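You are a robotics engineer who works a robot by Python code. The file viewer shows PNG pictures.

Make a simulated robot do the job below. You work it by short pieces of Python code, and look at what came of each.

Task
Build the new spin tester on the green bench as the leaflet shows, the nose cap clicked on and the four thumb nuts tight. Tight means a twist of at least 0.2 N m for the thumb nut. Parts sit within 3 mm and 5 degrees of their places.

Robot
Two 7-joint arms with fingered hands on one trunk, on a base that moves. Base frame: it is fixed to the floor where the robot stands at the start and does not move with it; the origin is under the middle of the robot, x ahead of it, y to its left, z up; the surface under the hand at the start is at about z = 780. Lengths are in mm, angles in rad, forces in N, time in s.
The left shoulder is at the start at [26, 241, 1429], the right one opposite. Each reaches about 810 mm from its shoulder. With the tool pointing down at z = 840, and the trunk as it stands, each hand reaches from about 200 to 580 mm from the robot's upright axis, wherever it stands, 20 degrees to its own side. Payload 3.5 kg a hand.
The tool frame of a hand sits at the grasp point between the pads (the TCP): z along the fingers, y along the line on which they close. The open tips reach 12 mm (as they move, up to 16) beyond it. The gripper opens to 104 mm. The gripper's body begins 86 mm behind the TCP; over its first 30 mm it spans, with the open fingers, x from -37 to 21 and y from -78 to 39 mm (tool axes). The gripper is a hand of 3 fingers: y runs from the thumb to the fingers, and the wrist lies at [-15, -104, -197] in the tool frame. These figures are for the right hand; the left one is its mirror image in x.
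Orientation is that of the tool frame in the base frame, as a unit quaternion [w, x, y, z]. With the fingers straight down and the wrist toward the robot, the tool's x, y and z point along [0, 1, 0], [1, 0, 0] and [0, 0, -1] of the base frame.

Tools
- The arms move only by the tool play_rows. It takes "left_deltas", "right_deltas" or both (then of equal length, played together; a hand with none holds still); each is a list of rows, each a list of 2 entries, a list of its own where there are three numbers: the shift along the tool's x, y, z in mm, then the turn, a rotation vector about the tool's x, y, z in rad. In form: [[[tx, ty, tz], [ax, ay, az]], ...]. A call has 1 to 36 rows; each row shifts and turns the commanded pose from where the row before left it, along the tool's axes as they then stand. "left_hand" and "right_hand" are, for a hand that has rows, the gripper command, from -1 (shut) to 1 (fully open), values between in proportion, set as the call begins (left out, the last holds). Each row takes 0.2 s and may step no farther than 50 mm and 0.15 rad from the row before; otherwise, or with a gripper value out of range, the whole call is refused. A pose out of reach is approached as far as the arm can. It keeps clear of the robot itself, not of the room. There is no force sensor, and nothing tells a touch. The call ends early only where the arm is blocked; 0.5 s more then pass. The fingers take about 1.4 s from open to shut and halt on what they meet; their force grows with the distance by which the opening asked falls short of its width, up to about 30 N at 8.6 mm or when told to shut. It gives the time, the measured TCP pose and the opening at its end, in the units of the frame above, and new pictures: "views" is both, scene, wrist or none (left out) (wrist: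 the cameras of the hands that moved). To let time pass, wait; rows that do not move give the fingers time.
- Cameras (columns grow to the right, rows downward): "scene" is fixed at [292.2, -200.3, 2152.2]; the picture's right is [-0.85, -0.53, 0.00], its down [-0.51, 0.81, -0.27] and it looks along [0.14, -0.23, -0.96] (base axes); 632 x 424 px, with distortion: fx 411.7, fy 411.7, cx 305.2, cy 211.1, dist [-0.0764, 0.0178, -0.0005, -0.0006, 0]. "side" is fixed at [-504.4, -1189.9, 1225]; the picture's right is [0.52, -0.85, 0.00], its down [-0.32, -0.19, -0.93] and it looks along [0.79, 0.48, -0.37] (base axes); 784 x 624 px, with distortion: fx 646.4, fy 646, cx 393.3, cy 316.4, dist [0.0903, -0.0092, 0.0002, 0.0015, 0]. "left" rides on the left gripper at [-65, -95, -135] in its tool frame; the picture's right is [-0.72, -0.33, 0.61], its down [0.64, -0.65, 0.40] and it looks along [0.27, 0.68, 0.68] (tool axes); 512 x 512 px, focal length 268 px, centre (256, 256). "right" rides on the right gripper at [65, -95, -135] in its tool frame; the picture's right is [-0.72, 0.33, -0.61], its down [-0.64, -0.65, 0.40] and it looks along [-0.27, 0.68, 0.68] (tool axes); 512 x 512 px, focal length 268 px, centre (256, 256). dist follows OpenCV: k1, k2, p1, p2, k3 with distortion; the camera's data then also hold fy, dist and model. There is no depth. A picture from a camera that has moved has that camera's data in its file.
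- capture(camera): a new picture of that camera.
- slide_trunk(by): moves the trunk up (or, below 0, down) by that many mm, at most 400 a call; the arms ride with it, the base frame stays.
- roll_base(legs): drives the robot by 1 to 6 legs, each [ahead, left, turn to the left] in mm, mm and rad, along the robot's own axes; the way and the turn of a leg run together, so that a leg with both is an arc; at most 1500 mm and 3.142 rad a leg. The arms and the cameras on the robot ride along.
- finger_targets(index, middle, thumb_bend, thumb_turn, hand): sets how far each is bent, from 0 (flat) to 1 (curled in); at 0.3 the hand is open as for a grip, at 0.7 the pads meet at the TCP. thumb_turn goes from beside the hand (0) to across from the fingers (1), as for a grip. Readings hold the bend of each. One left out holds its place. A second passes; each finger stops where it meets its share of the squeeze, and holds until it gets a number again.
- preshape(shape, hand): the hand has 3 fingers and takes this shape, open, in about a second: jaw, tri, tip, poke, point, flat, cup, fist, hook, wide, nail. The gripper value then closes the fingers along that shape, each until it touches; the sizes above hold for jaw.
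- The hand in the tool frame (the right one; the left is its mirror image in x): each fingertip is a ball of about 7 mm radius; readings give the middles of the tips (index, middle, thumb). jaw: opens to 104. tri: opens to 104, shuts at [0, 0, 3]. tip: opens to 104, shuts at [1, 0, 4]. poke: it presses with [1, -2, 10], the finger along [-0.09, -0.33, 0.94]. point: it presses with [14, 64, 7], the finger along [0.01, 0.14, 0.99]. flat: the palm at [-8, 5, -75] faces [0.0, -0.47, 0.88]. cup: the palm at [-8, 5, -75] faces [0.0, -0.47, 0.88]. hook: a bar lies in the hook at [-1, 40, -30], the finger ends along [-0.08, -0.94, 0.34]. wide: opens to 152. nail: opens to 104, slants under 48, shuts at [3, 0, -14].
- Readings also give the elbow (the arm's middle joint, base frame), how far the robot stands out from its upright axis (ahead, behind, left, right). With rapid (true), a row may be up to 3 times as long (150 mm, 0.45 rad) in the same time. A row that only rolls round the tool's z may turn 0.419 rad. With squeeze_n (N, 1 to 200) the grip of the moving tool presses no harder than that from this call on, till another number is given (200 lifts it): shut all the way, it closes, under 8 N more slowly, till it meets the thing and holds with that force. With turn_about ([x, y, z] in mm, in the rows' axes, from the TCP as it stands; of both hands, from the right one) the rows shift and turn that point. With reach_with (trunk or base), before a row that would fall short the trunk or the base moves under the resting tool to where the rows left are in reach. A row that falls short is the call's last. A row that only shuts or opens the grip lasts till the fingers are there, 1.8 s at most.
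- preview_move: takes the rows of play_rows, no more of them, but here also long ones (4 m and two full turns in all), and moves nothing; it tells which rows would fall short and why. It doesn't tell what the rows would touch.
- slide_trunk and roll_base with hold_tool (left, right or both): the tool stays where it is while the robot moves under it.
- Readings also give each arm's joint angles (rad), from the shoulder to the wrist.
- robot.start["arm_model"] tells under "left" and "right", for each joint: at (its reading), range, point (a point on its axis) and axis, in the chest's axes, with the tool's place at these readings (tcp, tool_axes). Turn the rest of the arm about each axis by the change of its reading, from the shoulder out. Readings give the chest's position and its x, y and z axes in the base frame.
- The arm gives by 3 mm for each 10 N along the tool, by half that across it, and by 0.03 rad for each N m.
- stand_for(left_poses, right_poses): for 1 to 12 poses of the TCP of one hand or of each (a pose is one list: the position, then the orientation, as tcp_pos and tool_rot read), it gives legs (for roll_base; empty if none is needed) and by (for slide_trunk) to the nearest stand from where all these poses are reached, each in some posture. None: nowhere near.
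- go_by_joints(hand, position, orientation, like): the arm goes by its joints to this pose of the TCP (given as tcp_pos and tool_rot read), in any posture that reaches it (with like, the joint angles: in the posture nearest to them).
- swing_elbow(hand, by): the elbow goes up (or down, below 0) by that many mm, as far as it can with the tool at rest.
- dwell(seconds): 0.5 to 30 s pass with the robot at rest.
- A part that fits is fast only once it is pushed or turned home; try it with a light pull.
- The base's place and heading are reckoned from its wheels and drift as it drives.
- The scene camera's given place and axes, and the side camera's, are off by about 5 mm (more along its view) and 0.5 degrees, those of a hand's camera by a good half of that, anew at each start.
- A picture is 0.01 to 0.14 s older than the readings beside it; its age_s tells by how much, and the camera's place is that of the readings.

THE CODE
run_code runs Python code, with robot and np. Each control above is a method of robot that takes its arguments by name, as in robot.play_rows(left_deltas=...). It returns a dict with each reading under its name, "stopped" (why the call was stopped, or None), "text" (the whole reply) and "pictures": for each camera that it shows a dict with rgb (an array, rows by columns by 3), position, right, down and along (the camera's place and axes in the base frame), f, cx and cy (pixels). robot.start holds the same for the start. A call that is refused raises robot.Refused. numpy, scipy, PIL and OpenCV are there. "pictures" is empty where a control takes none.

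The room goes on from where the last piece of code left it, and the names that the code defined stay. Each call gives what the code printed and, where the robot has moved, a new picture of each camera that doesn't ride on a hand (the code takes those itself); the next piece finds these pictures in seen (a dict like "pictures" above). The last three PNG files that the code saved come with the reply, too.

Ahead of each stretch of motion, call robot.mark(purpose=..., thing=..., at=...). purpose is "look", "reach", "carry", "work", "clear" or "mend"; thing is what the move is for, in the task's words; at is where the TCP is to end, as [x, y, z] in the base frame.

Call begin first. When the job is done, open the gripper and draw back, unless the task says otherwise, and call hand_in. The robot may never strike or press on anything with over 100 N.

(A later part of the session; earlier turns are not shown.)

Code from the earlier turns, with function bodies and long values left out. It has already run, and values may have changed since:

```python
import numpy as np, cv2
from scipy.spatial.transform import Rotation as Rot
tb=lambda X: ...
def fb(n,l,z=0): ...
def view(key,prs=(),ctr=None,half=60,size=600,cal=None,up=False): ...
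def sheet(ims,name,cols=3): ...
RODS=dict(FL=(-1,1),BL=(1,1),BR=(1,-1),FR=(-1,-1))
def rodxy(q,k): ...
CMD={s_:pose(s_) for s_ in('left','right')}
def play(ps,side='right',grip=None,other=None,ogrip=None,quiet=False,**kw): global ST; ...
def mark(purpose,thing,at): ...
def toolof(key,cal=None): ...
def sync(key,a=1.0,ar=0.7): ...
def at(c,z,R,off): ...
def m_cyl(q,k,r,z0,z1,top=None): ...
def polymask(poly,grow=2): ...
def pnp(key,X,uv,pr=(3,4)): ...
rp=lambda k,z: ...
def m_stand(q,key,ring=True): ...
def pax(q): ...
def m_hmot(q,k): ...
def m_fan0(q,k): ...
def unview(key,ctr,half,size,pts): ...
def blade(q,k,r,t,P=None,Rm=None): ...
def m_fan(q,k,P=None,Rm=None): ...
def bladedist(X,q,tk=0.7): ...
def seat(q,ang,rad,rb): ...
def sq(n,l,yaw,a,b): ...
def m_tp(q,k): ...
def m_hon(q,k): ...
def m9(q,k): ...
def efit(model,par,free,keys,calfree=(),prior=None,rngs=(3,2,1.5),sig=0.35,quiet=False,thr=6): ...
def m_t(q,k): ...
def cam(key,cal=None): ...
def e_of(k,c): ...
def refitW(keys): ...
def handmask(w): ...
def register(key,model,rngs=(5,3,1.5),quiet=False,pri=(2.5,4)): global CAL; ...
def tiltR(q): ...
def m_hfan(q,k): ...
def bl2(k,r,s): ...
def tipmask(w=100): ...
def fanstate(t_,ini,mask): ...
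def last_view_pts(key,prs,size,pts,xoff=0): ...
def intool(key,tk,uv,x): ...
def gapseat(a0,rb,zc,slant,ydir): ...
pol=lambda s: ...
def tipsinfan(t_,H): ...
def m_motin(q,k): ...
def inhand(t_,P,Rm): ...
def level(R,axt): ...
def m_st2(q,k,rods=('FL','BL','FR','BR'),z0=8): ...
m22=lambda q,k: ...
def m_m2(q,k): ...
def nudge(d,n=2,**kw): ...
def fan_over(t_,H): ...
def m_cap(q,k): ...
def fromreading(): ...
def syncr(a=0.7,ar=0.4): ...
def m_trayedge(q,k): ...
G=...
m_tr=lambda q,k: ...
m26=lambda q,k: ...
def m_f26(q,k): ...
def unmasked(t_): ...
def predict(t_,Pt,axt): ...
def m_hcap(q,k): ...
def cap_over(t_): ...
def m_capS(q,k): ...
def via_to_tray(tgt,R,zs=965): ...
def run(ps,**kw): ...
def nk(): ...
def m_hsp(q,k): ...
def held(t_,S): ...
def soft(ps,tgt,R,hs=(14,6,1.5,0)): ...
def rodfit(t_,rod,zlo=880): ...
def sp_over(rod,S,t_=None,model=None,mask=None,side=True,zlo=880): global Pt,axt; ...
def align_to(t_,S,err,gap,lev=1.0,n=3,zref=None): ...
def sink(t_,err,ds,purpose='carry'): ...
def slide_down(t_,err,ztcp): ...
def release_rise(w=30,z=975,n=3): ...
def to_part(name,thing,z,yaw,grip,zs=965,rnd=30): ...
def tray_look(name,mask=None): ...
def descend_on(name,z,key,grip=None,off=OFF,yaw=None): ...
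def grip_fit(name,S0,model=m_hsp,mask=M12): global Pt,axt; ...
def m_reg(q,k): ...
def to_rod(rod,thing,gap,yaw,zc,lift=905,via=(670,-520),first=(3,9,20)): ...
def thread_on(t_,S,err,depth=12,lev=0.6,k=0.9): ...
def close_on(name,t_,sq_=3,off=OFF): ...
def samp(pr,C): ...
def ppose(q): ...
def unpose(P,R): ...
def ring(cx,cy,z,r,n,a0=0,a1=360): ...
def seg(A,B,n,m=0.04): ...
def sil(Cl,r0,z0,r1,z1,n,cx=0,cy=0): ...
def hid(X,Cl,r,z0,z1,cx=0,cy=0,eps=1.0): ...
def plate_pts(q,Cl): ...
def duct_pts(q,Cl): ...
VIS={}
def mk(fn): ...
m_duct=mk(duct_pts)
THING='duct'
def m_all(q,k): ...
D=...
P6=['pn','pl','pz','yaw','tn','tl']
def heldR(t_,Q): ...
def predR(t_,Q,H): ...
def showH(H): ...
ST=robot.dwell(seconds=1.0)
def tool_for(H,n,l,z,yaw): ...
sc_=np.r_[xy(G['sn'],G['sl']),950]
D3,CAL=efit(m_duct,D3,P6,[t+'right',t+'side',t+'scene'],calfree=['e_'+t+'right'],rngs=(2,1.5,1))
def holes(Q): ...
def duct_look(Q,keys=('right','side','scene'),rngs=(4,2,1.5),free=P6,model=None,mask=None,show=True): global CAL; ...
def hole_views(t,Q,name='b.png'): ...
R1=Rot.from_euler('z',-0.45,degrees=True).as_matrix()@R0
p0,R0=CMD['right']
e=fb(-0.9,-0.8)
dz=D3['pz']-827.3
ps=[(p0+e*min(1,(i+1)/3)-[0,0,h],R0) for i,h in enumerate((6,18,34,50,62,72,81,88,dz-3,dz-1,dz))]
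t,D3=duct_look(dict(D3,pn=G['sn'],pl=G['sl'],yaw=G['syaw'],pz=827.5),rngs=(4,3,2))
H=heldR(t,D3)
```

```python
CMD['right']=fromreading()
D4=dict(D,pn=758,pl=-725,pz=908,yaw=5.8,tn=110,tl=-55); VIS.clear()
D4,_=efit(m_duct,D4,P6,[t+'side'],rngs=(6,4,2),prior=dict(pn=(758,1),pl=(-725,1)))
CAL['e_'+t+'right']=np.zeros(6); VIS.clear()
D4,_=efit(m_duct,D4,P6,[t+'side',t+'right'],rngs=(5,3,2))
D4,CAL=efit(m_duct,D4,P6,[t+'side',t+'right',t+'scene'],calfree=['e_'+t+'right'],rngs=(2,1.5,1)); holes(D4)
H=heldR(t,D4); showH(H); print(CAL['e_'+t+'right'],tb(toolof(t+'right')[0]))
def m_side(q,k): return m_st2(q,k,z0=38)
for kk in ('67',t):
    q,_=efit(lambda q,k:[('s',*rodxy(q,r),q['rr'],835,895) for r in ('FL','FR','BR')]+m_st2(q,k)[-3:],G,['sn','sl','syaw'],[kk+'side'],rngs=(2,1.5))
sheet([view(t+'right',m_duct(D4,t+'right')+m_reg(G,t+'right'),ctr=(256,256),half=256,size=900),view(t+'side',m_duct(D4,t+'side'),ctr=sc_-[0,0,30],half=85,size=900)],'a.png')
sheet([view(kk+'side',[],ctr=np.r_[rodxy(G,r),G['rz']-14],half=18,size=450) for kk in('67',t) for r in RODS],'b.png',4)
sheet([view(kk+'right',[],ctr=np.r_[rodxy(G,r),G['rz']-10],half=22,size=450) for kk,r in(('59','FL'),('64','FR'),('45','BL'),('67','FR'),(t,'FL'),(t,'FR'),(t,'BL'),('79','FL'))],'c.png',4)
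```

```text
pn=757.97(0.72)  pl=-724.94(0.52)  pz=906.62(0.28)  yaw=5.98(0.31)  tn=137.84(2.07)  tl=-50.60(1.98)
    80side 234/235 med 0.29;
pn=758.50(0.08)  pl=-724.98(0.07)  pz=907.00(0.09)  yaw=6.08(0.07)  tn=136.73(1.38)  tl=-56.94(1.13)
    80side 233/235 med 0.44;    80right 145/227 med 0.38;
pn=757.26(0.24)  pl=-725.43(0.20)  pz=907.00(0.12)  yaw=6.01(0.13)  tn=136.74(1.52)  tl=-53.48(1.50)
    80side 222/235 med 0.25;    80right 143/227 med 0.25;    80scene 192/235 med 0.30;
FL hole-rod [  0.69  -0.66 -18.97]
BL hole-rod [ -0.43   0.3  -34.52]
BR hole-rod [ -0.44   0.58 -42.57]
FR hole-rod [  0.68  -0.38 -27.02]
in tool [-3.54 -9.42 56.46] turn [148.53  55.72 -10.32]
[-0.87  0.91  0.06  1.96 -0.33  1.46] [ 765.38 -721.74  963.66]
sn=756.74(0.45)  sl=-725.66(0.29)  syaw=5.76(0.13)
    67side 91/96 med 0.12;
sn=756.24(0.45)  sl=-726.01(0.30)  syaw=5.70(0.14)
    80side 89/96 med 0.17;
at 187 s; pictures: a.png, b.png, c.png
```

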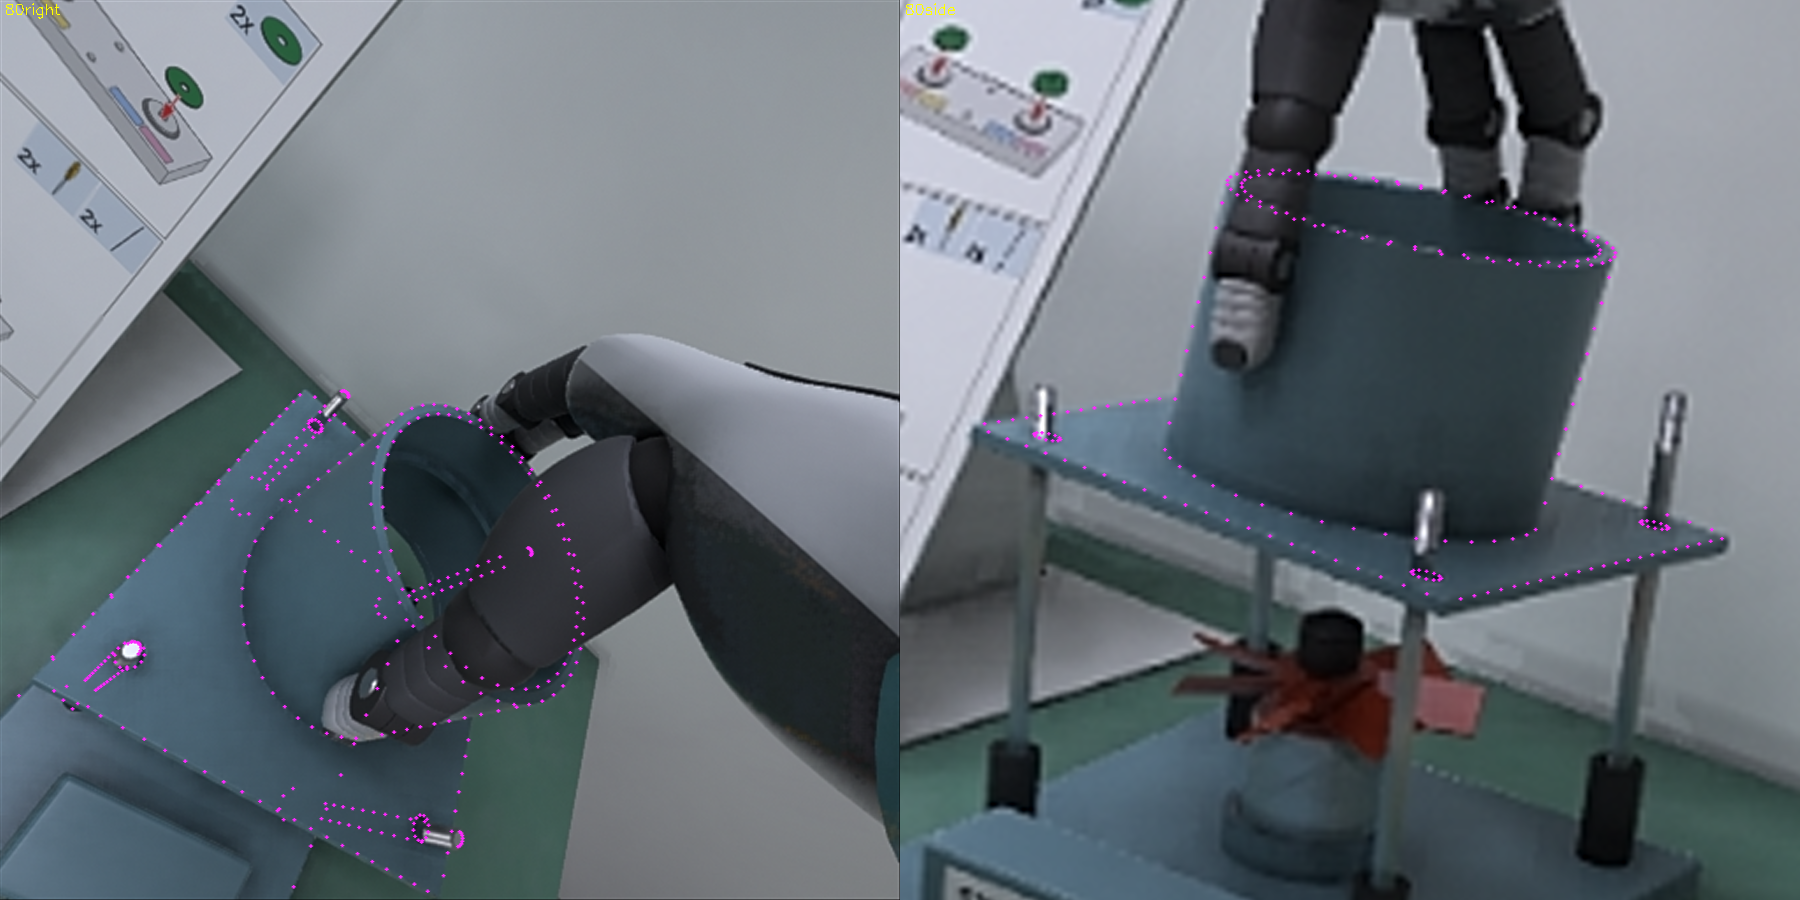

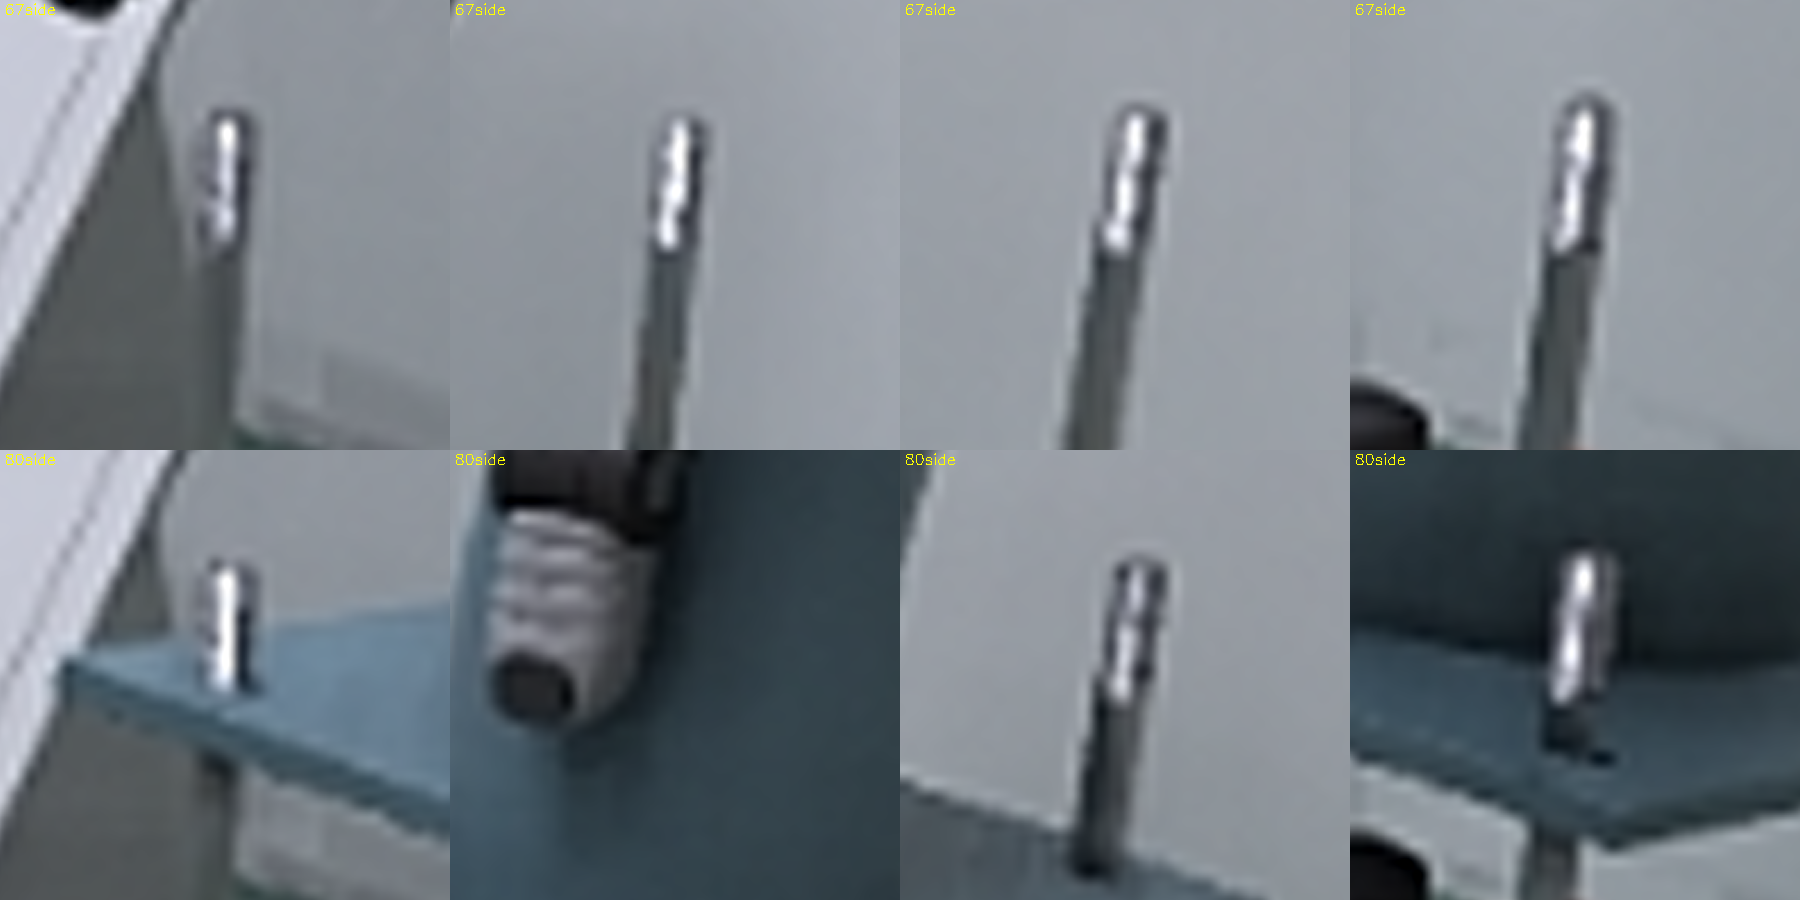

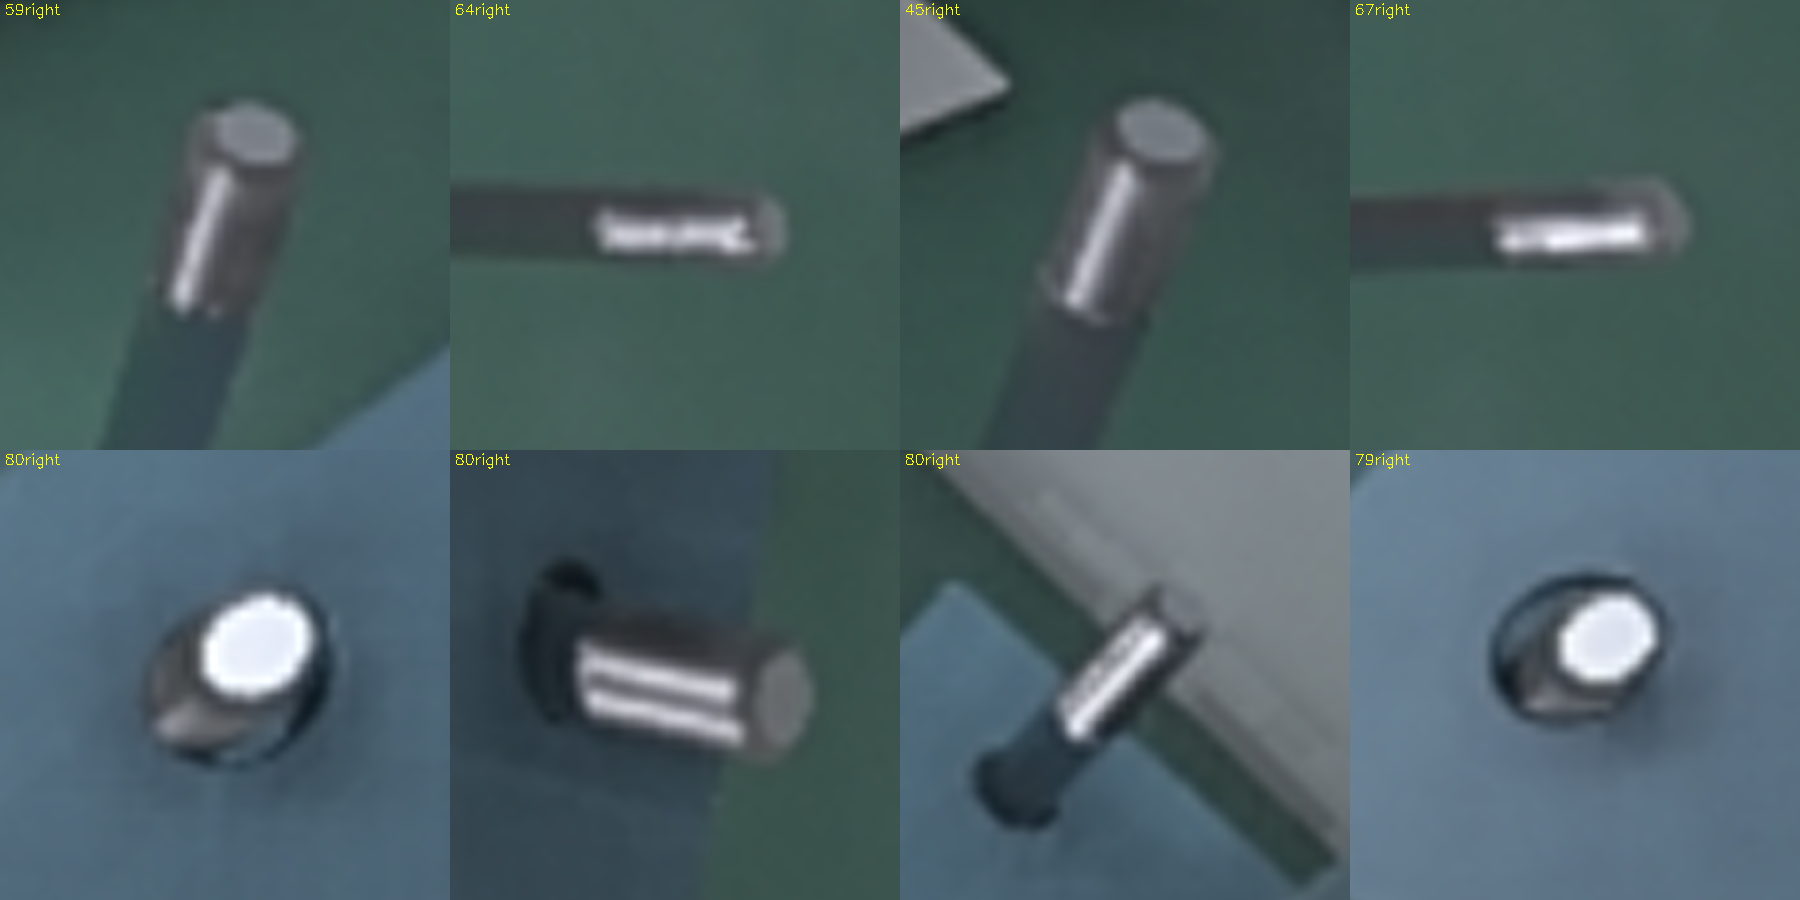

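```python
CMD['right']=toolof(t+'right'); p0,R0=CMD['right']; P,Rp=ppose(D4)
piv=P+Rp@np.array([-D['hs'],D['hs'],2]); v=np.cross(Rp[:,2],[0,0,1.]); v*=np.arcsin(np.linalg.norm(v))/np.linalg.norm(v)
ps=[]
for f in(0.2,0.45,0.68,0.8):
    Z=Rot.from_rotvec(v*f).as_matrix(); ps.append((piv+Z@(p0-piv)+fb(-0.6,0.6)*f,Z@R0))
print(tb(ps[-1][0]-p0))
mark('mend',THING,ps[-1][0]); run(ps); print(ST['right_fingertips'])
VIS.clear()
t,D4=duct_look(dict(D4,pz=D4['pz']+9,tn=D4['tn']*.25,tl=D4['tl']*.25,pn=757.1,pl=-725.4),rngs=(5,3,2)); H=heldR(t,D4); showH(H)
```

```text
[-5.71  2.53  9.75]
right t=188.2 at [ 759.52 -718.02  971.7 ] yaw 5.6 meas-cmd [-0.15  1.2  -1.71] rot [0.14 6.24 0.37] w=94.6 q=[-0.565, 0.78, 0.396, 1.691, 0.513, -0.653, 0.471] chest z 1419.5 stopped=None
[[6.4, 60.4, 2.0], [-11.7, 54.2, 3.9], [3.4, -56.3, 1.4]]
pn=756.27(0.23)  pl=-724.92(0.19)  pz=916.66(0.11)  yaw=5.75(0.12)  tn=7.66(1.48)  tl=-14.94(1.51)
    81right 152/228 med 0.33;    81side 221/236 med 0.22;    81scene 198/236 med 0.36;
[-0.25  0.54  0.05 -0.66 -1.89 -1.23]
FL hole-rod [ -0.86   0.45 -19.8 ]
BL hole-rod [ -0.86   0.46 -20.54]
BR hole-rod [ -0.87   0.48 -22.41]
FR hole-rod [ -0.86   0.47 -21.68]
in tool [-3.5  -7.13 58.8 ] turn [122.16  59.37  -4.89]
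at 188 s; pictures: scene, side, a.png
```

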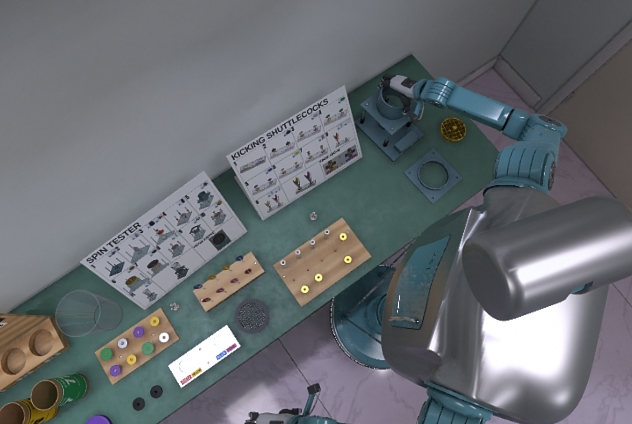

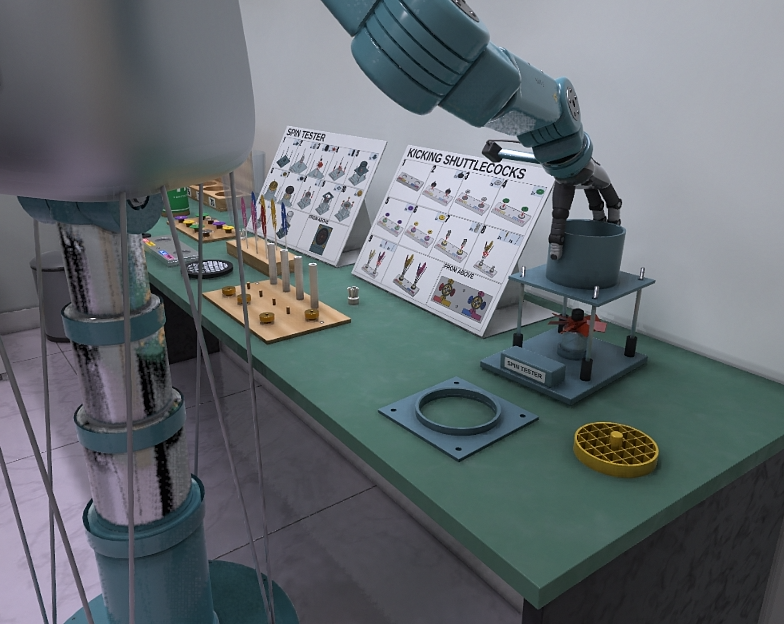

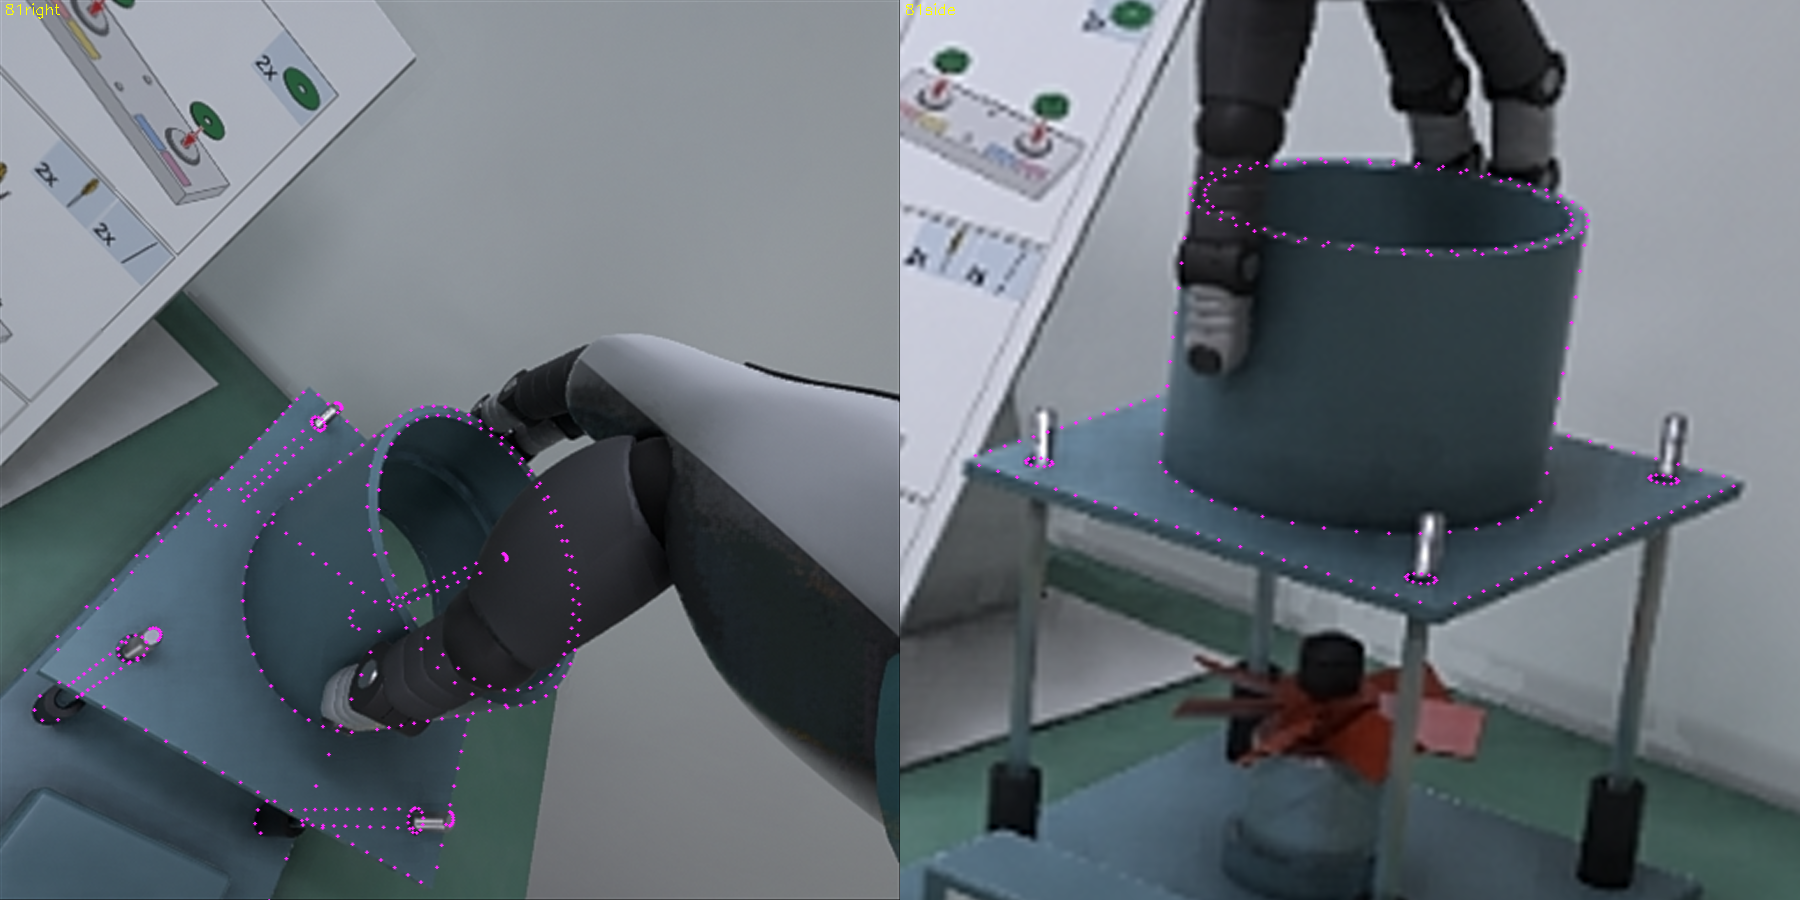

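```python
def duct_down(Q,t_,hs,k=0.6,purpose='carry'):
    sync(t_+'right',1,1); p0,R0=CMD['right']
    top=np.array([Q['pn']+Q['tn']*0.03,Q['pl']+Q['tl']*0.03]); e=fb(*(np.array([G['sn'],G['sl']])-top))*k
    ps=[(p0+e-[0,0,h],R0) for h in hs]; mark(purpose,THING,ps[-1][0]); run(ps); print(ST['right_fingertips'])
    return duct_look(dict(Q,pz=Q['pz']-hs[-1]),rngs=(4,3,2))
t,D4=duct_down(D4,t,(1.5,4,7,10)); H=heldR(t,D4); showH(H)
```

```text
right t=190.0 at [ 758.98 -720.09  961.6 ] yaw 5.6 meas-cmd [ 2.61 -1.22 -4.08] rot [3.48 1.66 0.25] w=96.2 q=[-0.548, 0.773, 0.372, 1.651, 0.511, -0.623, 0.461] chest z 1419.5 stopped=None
[[6.4, 60.4, 2.0], [-11.5, 54.9, 4.3], [5.3, -56.4, 2.0]]
pn=757.00(0.23)  pl=-725.62(0.19)  pz=905.31(0.11)  yaw=5.17(0.12)  tn=12.55(1.49)  tl=-22.33(1.51)
    82right 139/227 med 0.23;    82side 218/235 med 0.21;    82scene 193/235 med 0.25;
[-0.    0.83  0.03  1.   -2.22 -0.67]
FL hole-rod [  0.43   0.4  -30.43]
BL hole-rod [  0.53  -0.8  -31.69]
BR hole-rod [ -0.7   -0.88 -34.48]
FR hole-rod [ -0.8    0.32 -33.23]
in tool [-2.59 -6.98 58.78] turn [126.69  66.62   3.71]
at 190 s; pictures: scene, side, a.png
```

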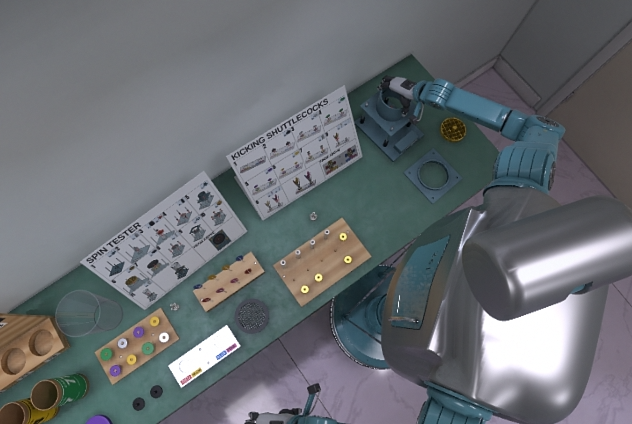

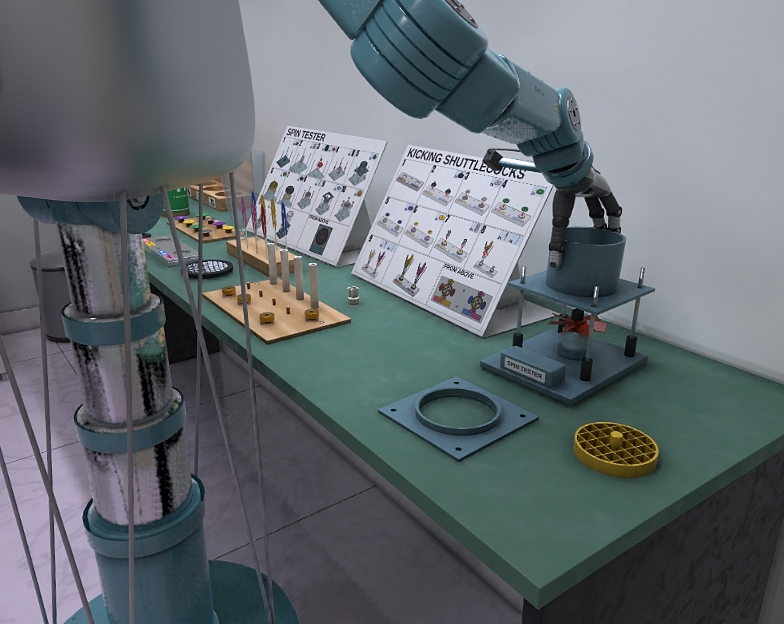

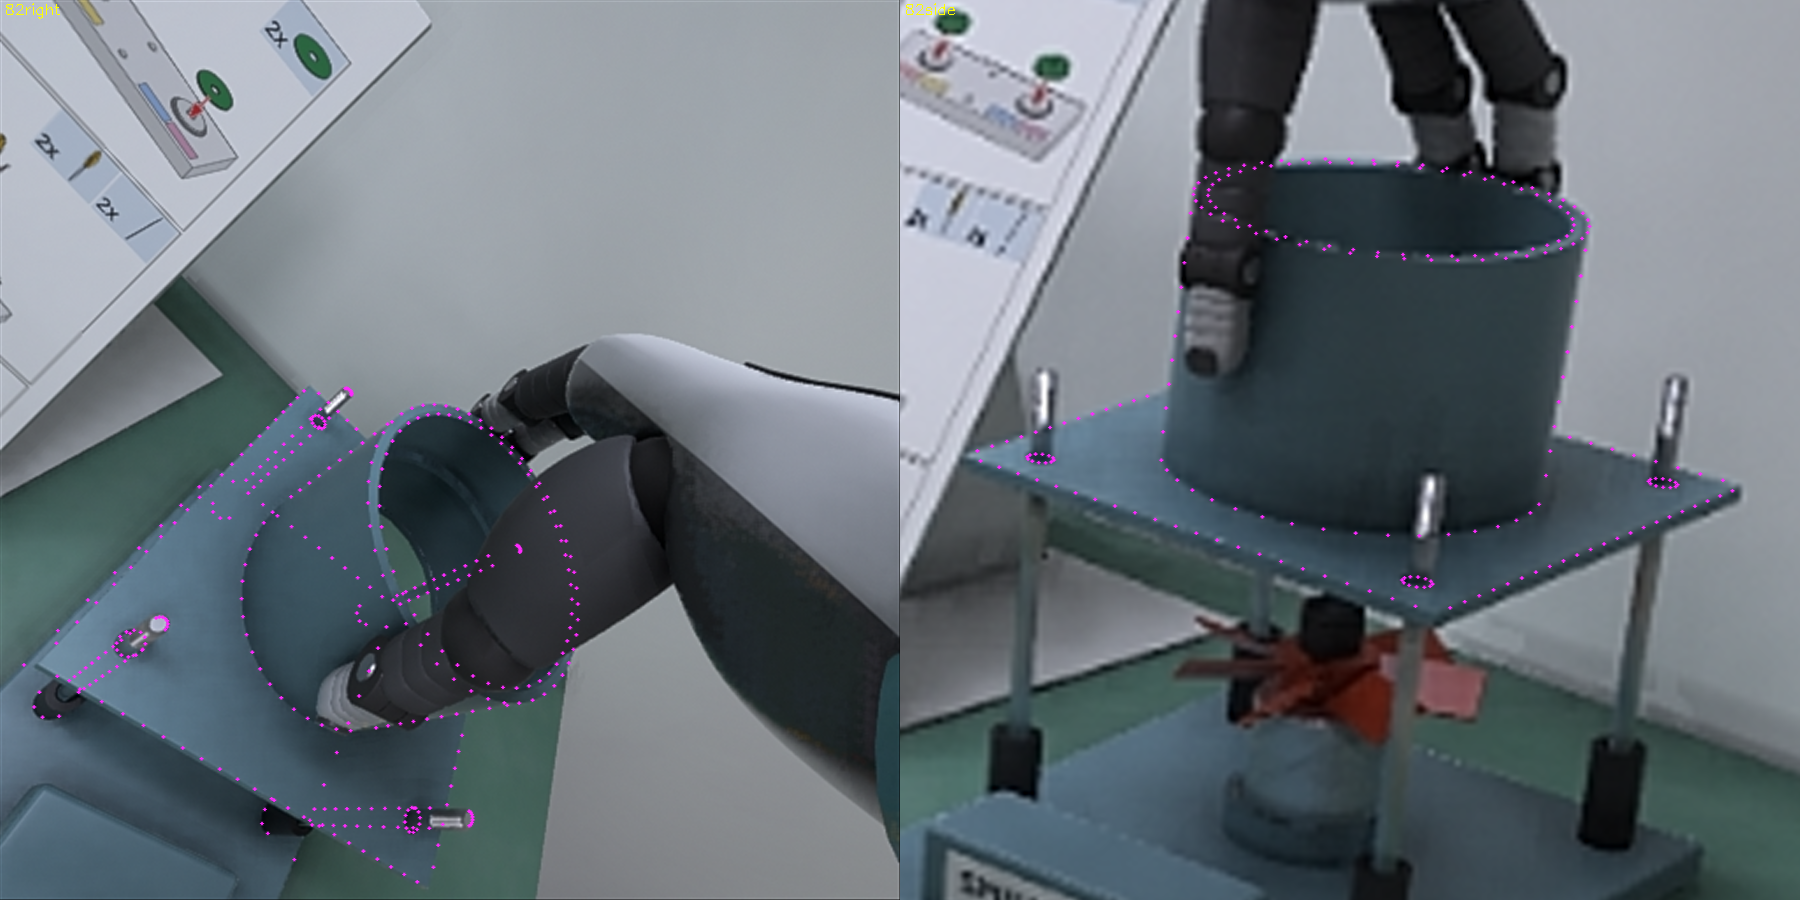

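```python
def duct_down(Q,t_,hs,k=0.6,ky=0.7,kt=0.6,purpose='carry',**kw):
    sync(t_+'right',1,1); p0,R0=CMD['right']; P,Rp=ppose(Q)
    P1,R1=ppose(dict(Q,pn=Q['pn']+k*(G['sn']-Q['pn']),pl=Q['pl']+k*(G['sl']-Q['pl']),yaw=Q['yaw']+ky*(G['syaw']-Q['yaw']),tn=Q['tn']*(1-kt),tl=Q['tl']*(1-kt)))
    Z=R1@Rp.T; p1=P1+Z@(p0-P); R=Z@R0
    ps=[(p1-[0,0,h],R) for h in hs]; mark(purpose,THING,ps[-1][0]); run(ps); print(ST['right_fingertips'])
    return duct_look(dict(Q,**unpose(P1-[0,0,hs[-1]],R1)),rngs=(4,3,2),**kw)
t,D4=duct_down(D4,t,(3,9,17,25,32,38,41)); H=heldR(t,D4); showH(H)
```

```text
right t=191.7 at [ 759.29 -718.76  920.6 ] yaw 6.2 meas-cmd [ 3.04  0.8  -2.66] rot [-0.97 -3.64  3.82] w=96.4 q=[-0.457, 0.721, 0.283, 1.517, 0.447, -0.527, 0.426] chest z 1419.5 stopped=None
[[6.0, 60.9, 1.0], [-11.5, 54.9, 4.3], [4.1, -56.4, 2.9]]
pn=757.78(0.23)  pl=-725.98(0.19)  pz=865.63(0.12)  yaw=5.88(0.12)  tn=9.21(1.52)  tl=-0.98(1.55)
    83right 134/227 med 0.25;    83side 220/235 med 0.20;    83scene 187/236 med 0.23;
[ 0.44  1.09 -1.1   1.66 -0.89 -0.77]
FL hole-rod [  0.53  -0.74 -71.48]
BL hole-rod [  0.49  -0.48 -72.56]
BR hole-rod [  0.75  -0.45 -72.79]
FR hole-rod [  0.79  -0.71 -71.71]
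in tool [-3.02 -6.84 58.84] turn [131.27  63.94   1.05]
at 192 s; pictures: scene, side, a.png
```

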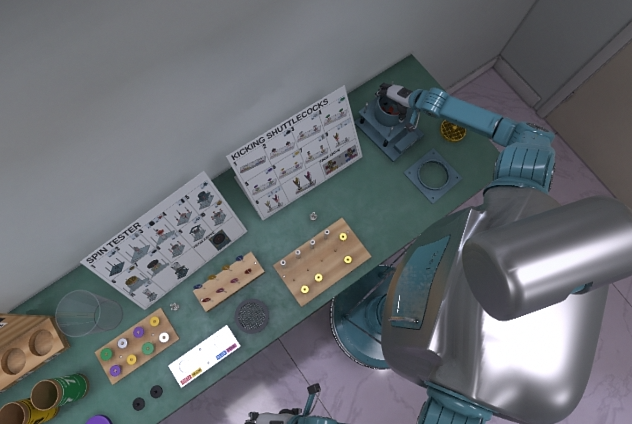

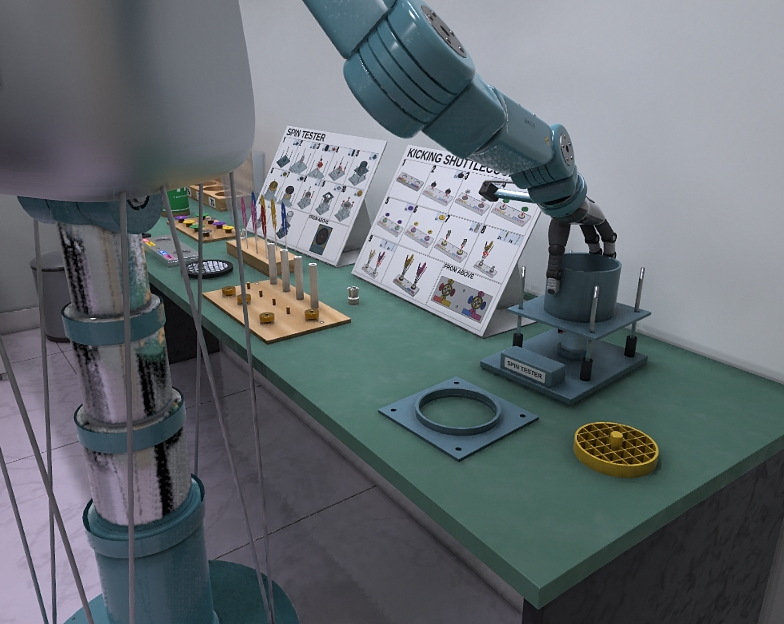

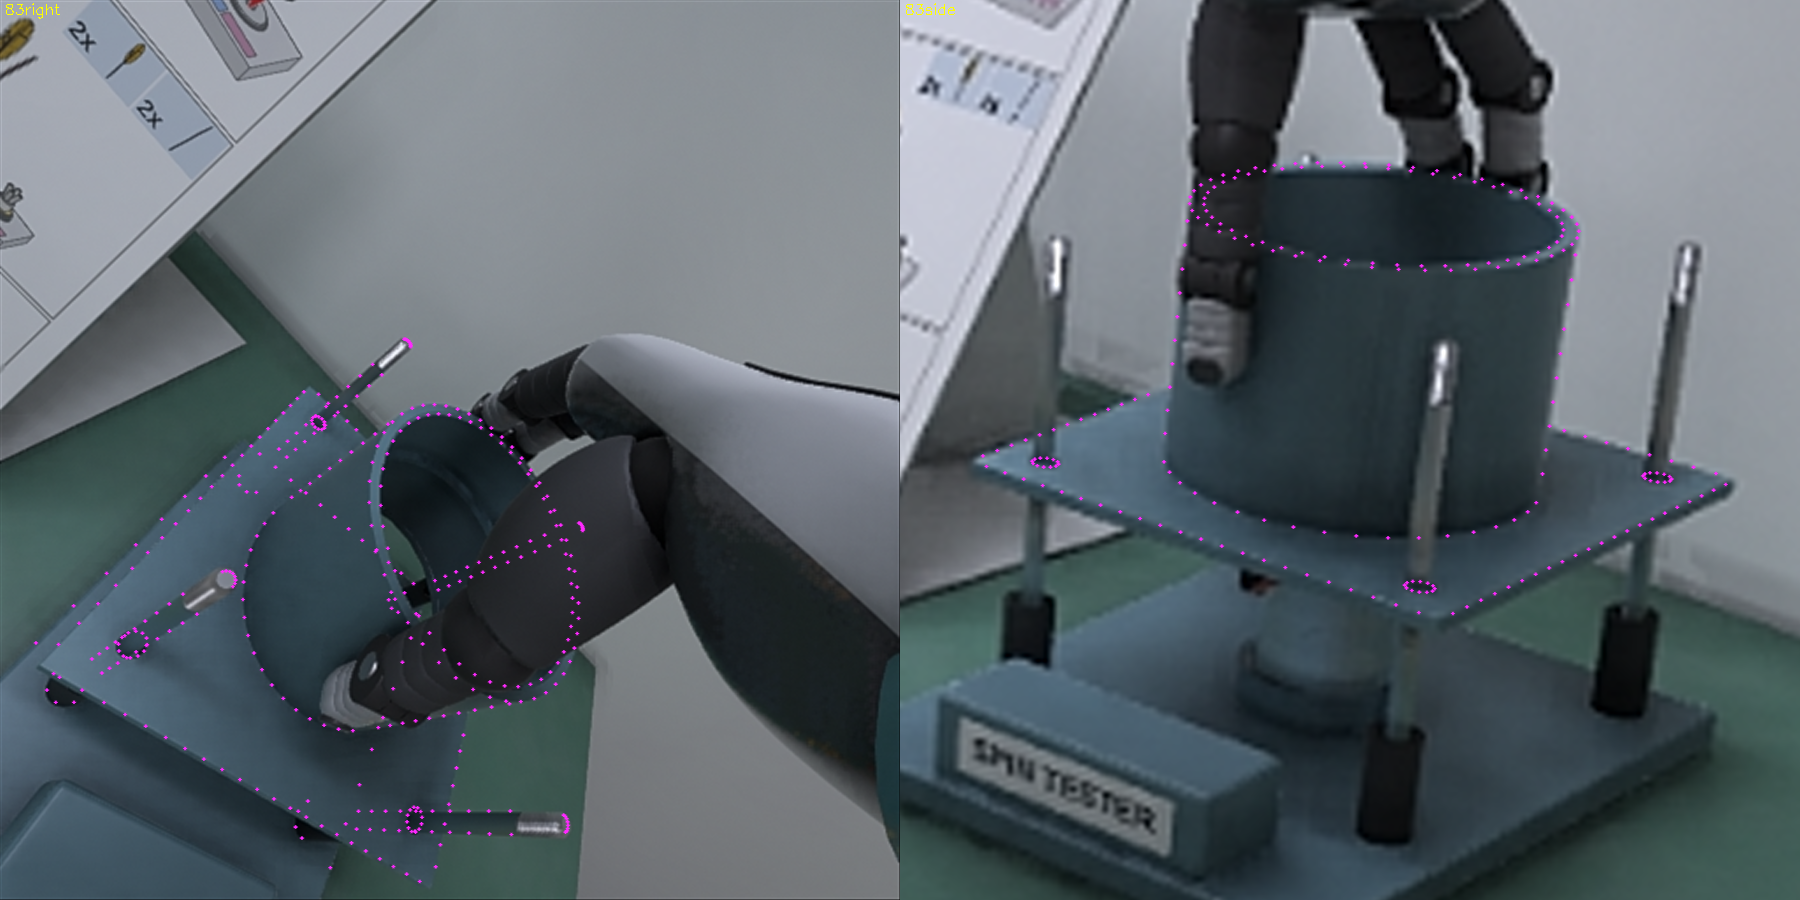

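```python
t,D4=duct_down(D4,t,(3,8,13,18)); H=heldR(t,D4); showH(H)
```

```text
right t=193.0 at [ 758.61 -718.18  902.7 ] yaw 6.0 meas-cmd [ 2.59  0.8  -3.86] rot [ 5.86 -3.45 -0.1 ] w=96.8 q=[-0.419, 0.691, 0.253, 1.45, 0.426, -0.476, 0.412] chest z 1419.5 stopped=None
[[6.0, 60.9, 1.0], [-13.2, 55.0, 3.8], [4.1, -56.4, 2.9]]
pn=757.53(0.24)  pl=-724.92(0.19)  pz=847.72(0.13)  yaw=5.60(0.12)  tn=4.50(1.56)  tl=-1.48(1.57)
    84right 133/227 med 0.26;    84side 218/235 med 0.21;    84scene 190/236 med 0.26;
[ 0.98 -0.8  -0.05  1.37 -0.84 -0.45]
FL hole-rod [  0.54   0.64 -89.67]
BL hole-rod [  0.57   0.33 -90.19]
BR hole-rod [  0.25   0.3  -90.42]
FR hole-rod [  0.23   0.61 -89.9 ]
in tool [-3.29 -7.1  58.77] turn [135.44  60.36   4.13]
at 193 s; pictures: scene, side, a.png
```

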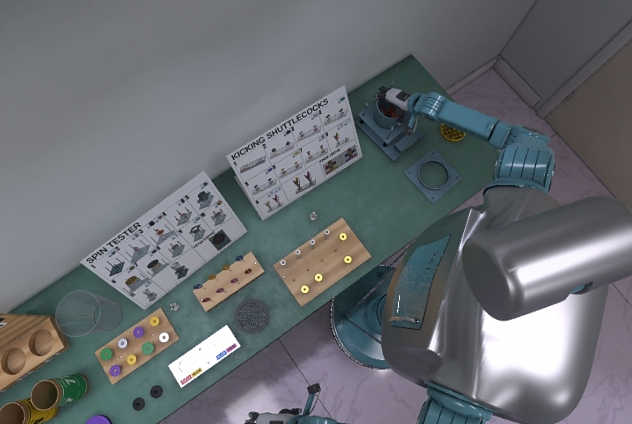

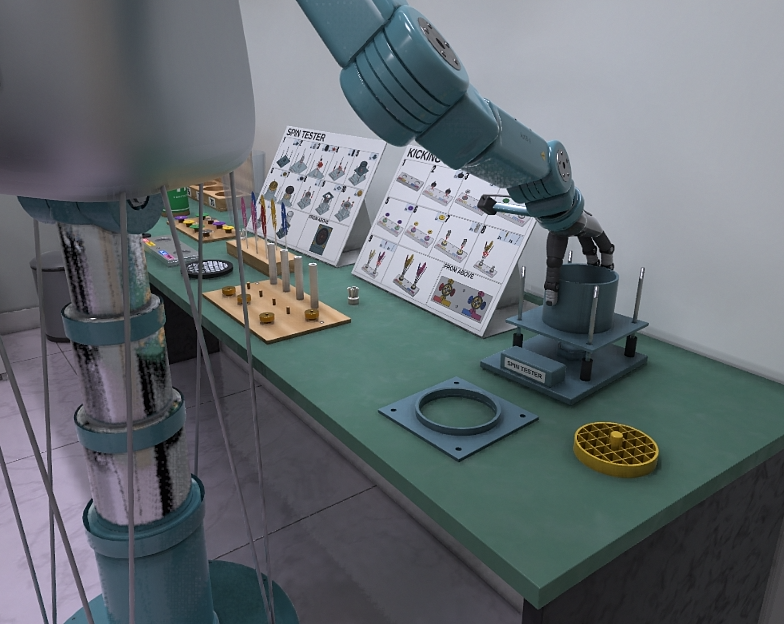

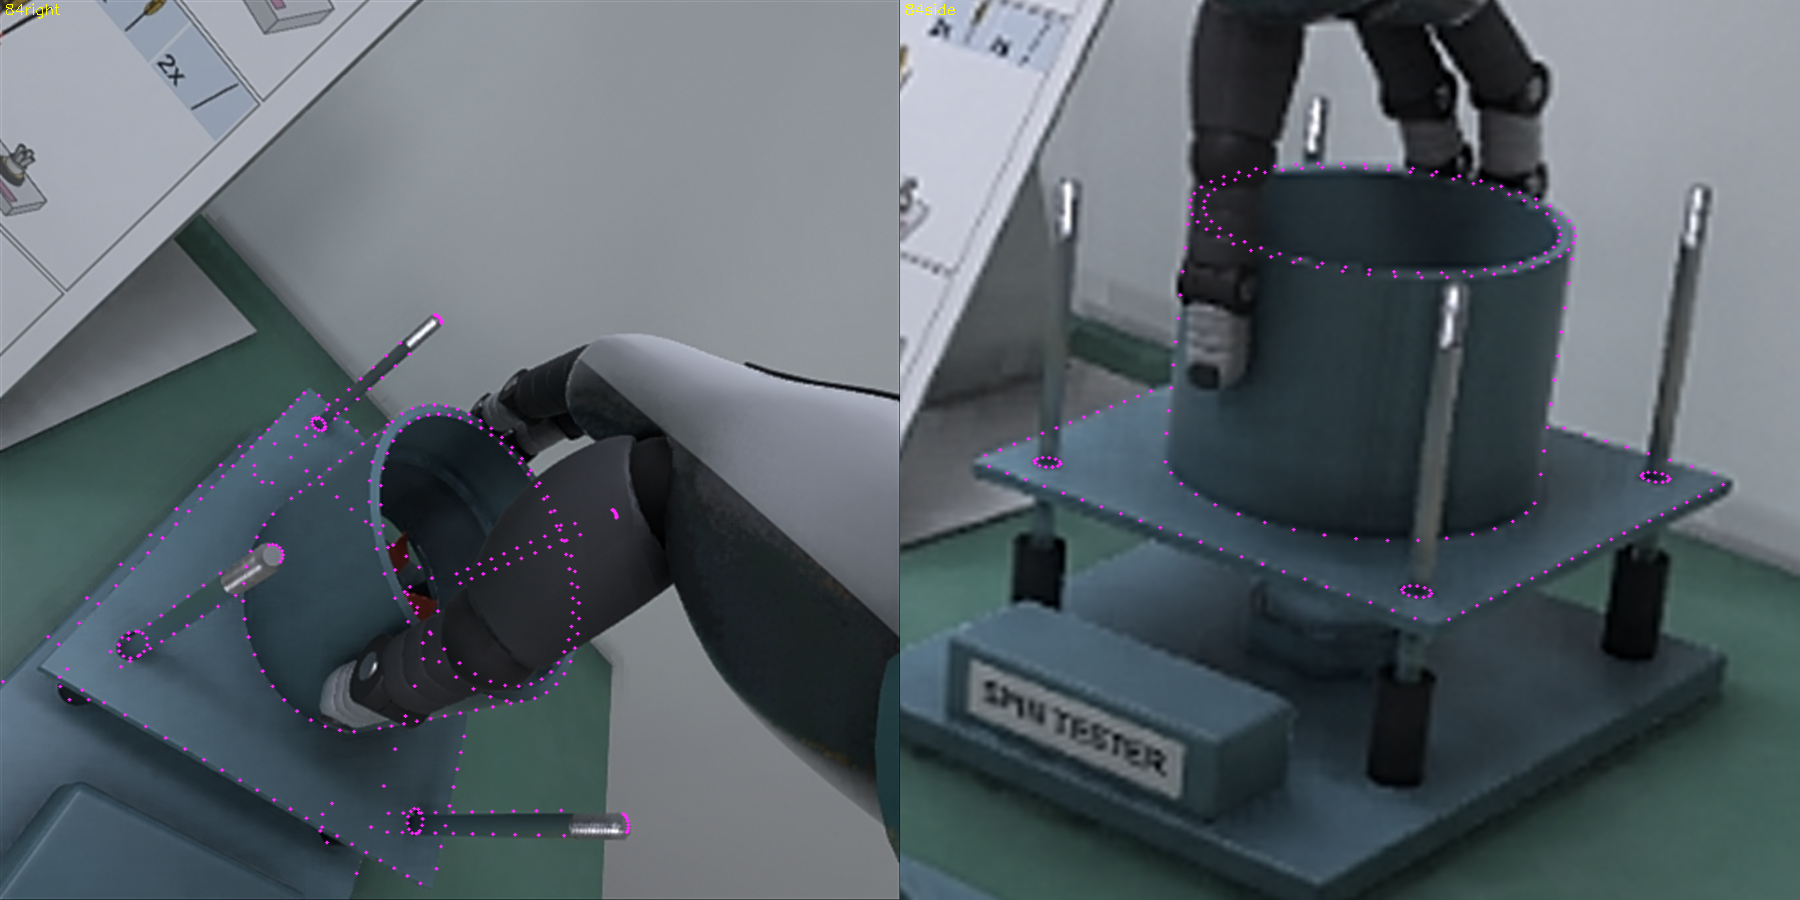

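```python
t,D4=duct_down(D4,t,(4,10,16,19.5,21)); H=heldR(t,D4); showH(H)
```

```text
right t=194.5 at [ 757.6  -717.84  883.2 ] yaw 6.1 meas-cmd [ 1.78  0.65 -2.41] rot [ 2.51 -0.47 -0.35] w=96.4 q=[-0.377, 0.672, 0.215, 1.367, 0.419, -0.415, 0.393] chest z 1419.5 stopped=None
[[6.0, 60.9, 1.0], [-12.2, 55.7, 4.4], [3.8, -54.1, 2.0]]
pn=756.95(0.23)  pl=-725.09(0.19)  pz=828.54(0.13)  yaw=5.75(0.12)  tn=-0.33(1.53)  tl=1.00(1.56)
    85right 133/228 med 0.24;    85side 217/235 med 0.17;    85scene 187/239 med 0.24;
[-0.39 -0.26 -0.11  1.31 -0.89 -0.92]
FL hole-rod [  -0.18    0.3  -109.3 ]
BL hole-rod [  -0.19    0.3  -109.27]
BR hole-rod [  -0.19    0.3  -109.15]
FR hole-rod [  -0.19    0.3  -109.18]
in tool [-3.43 -6.11 58.46] turn [132.26  58.63   2.1 ]
at 195 s; pictures: scene, side, a.png
```

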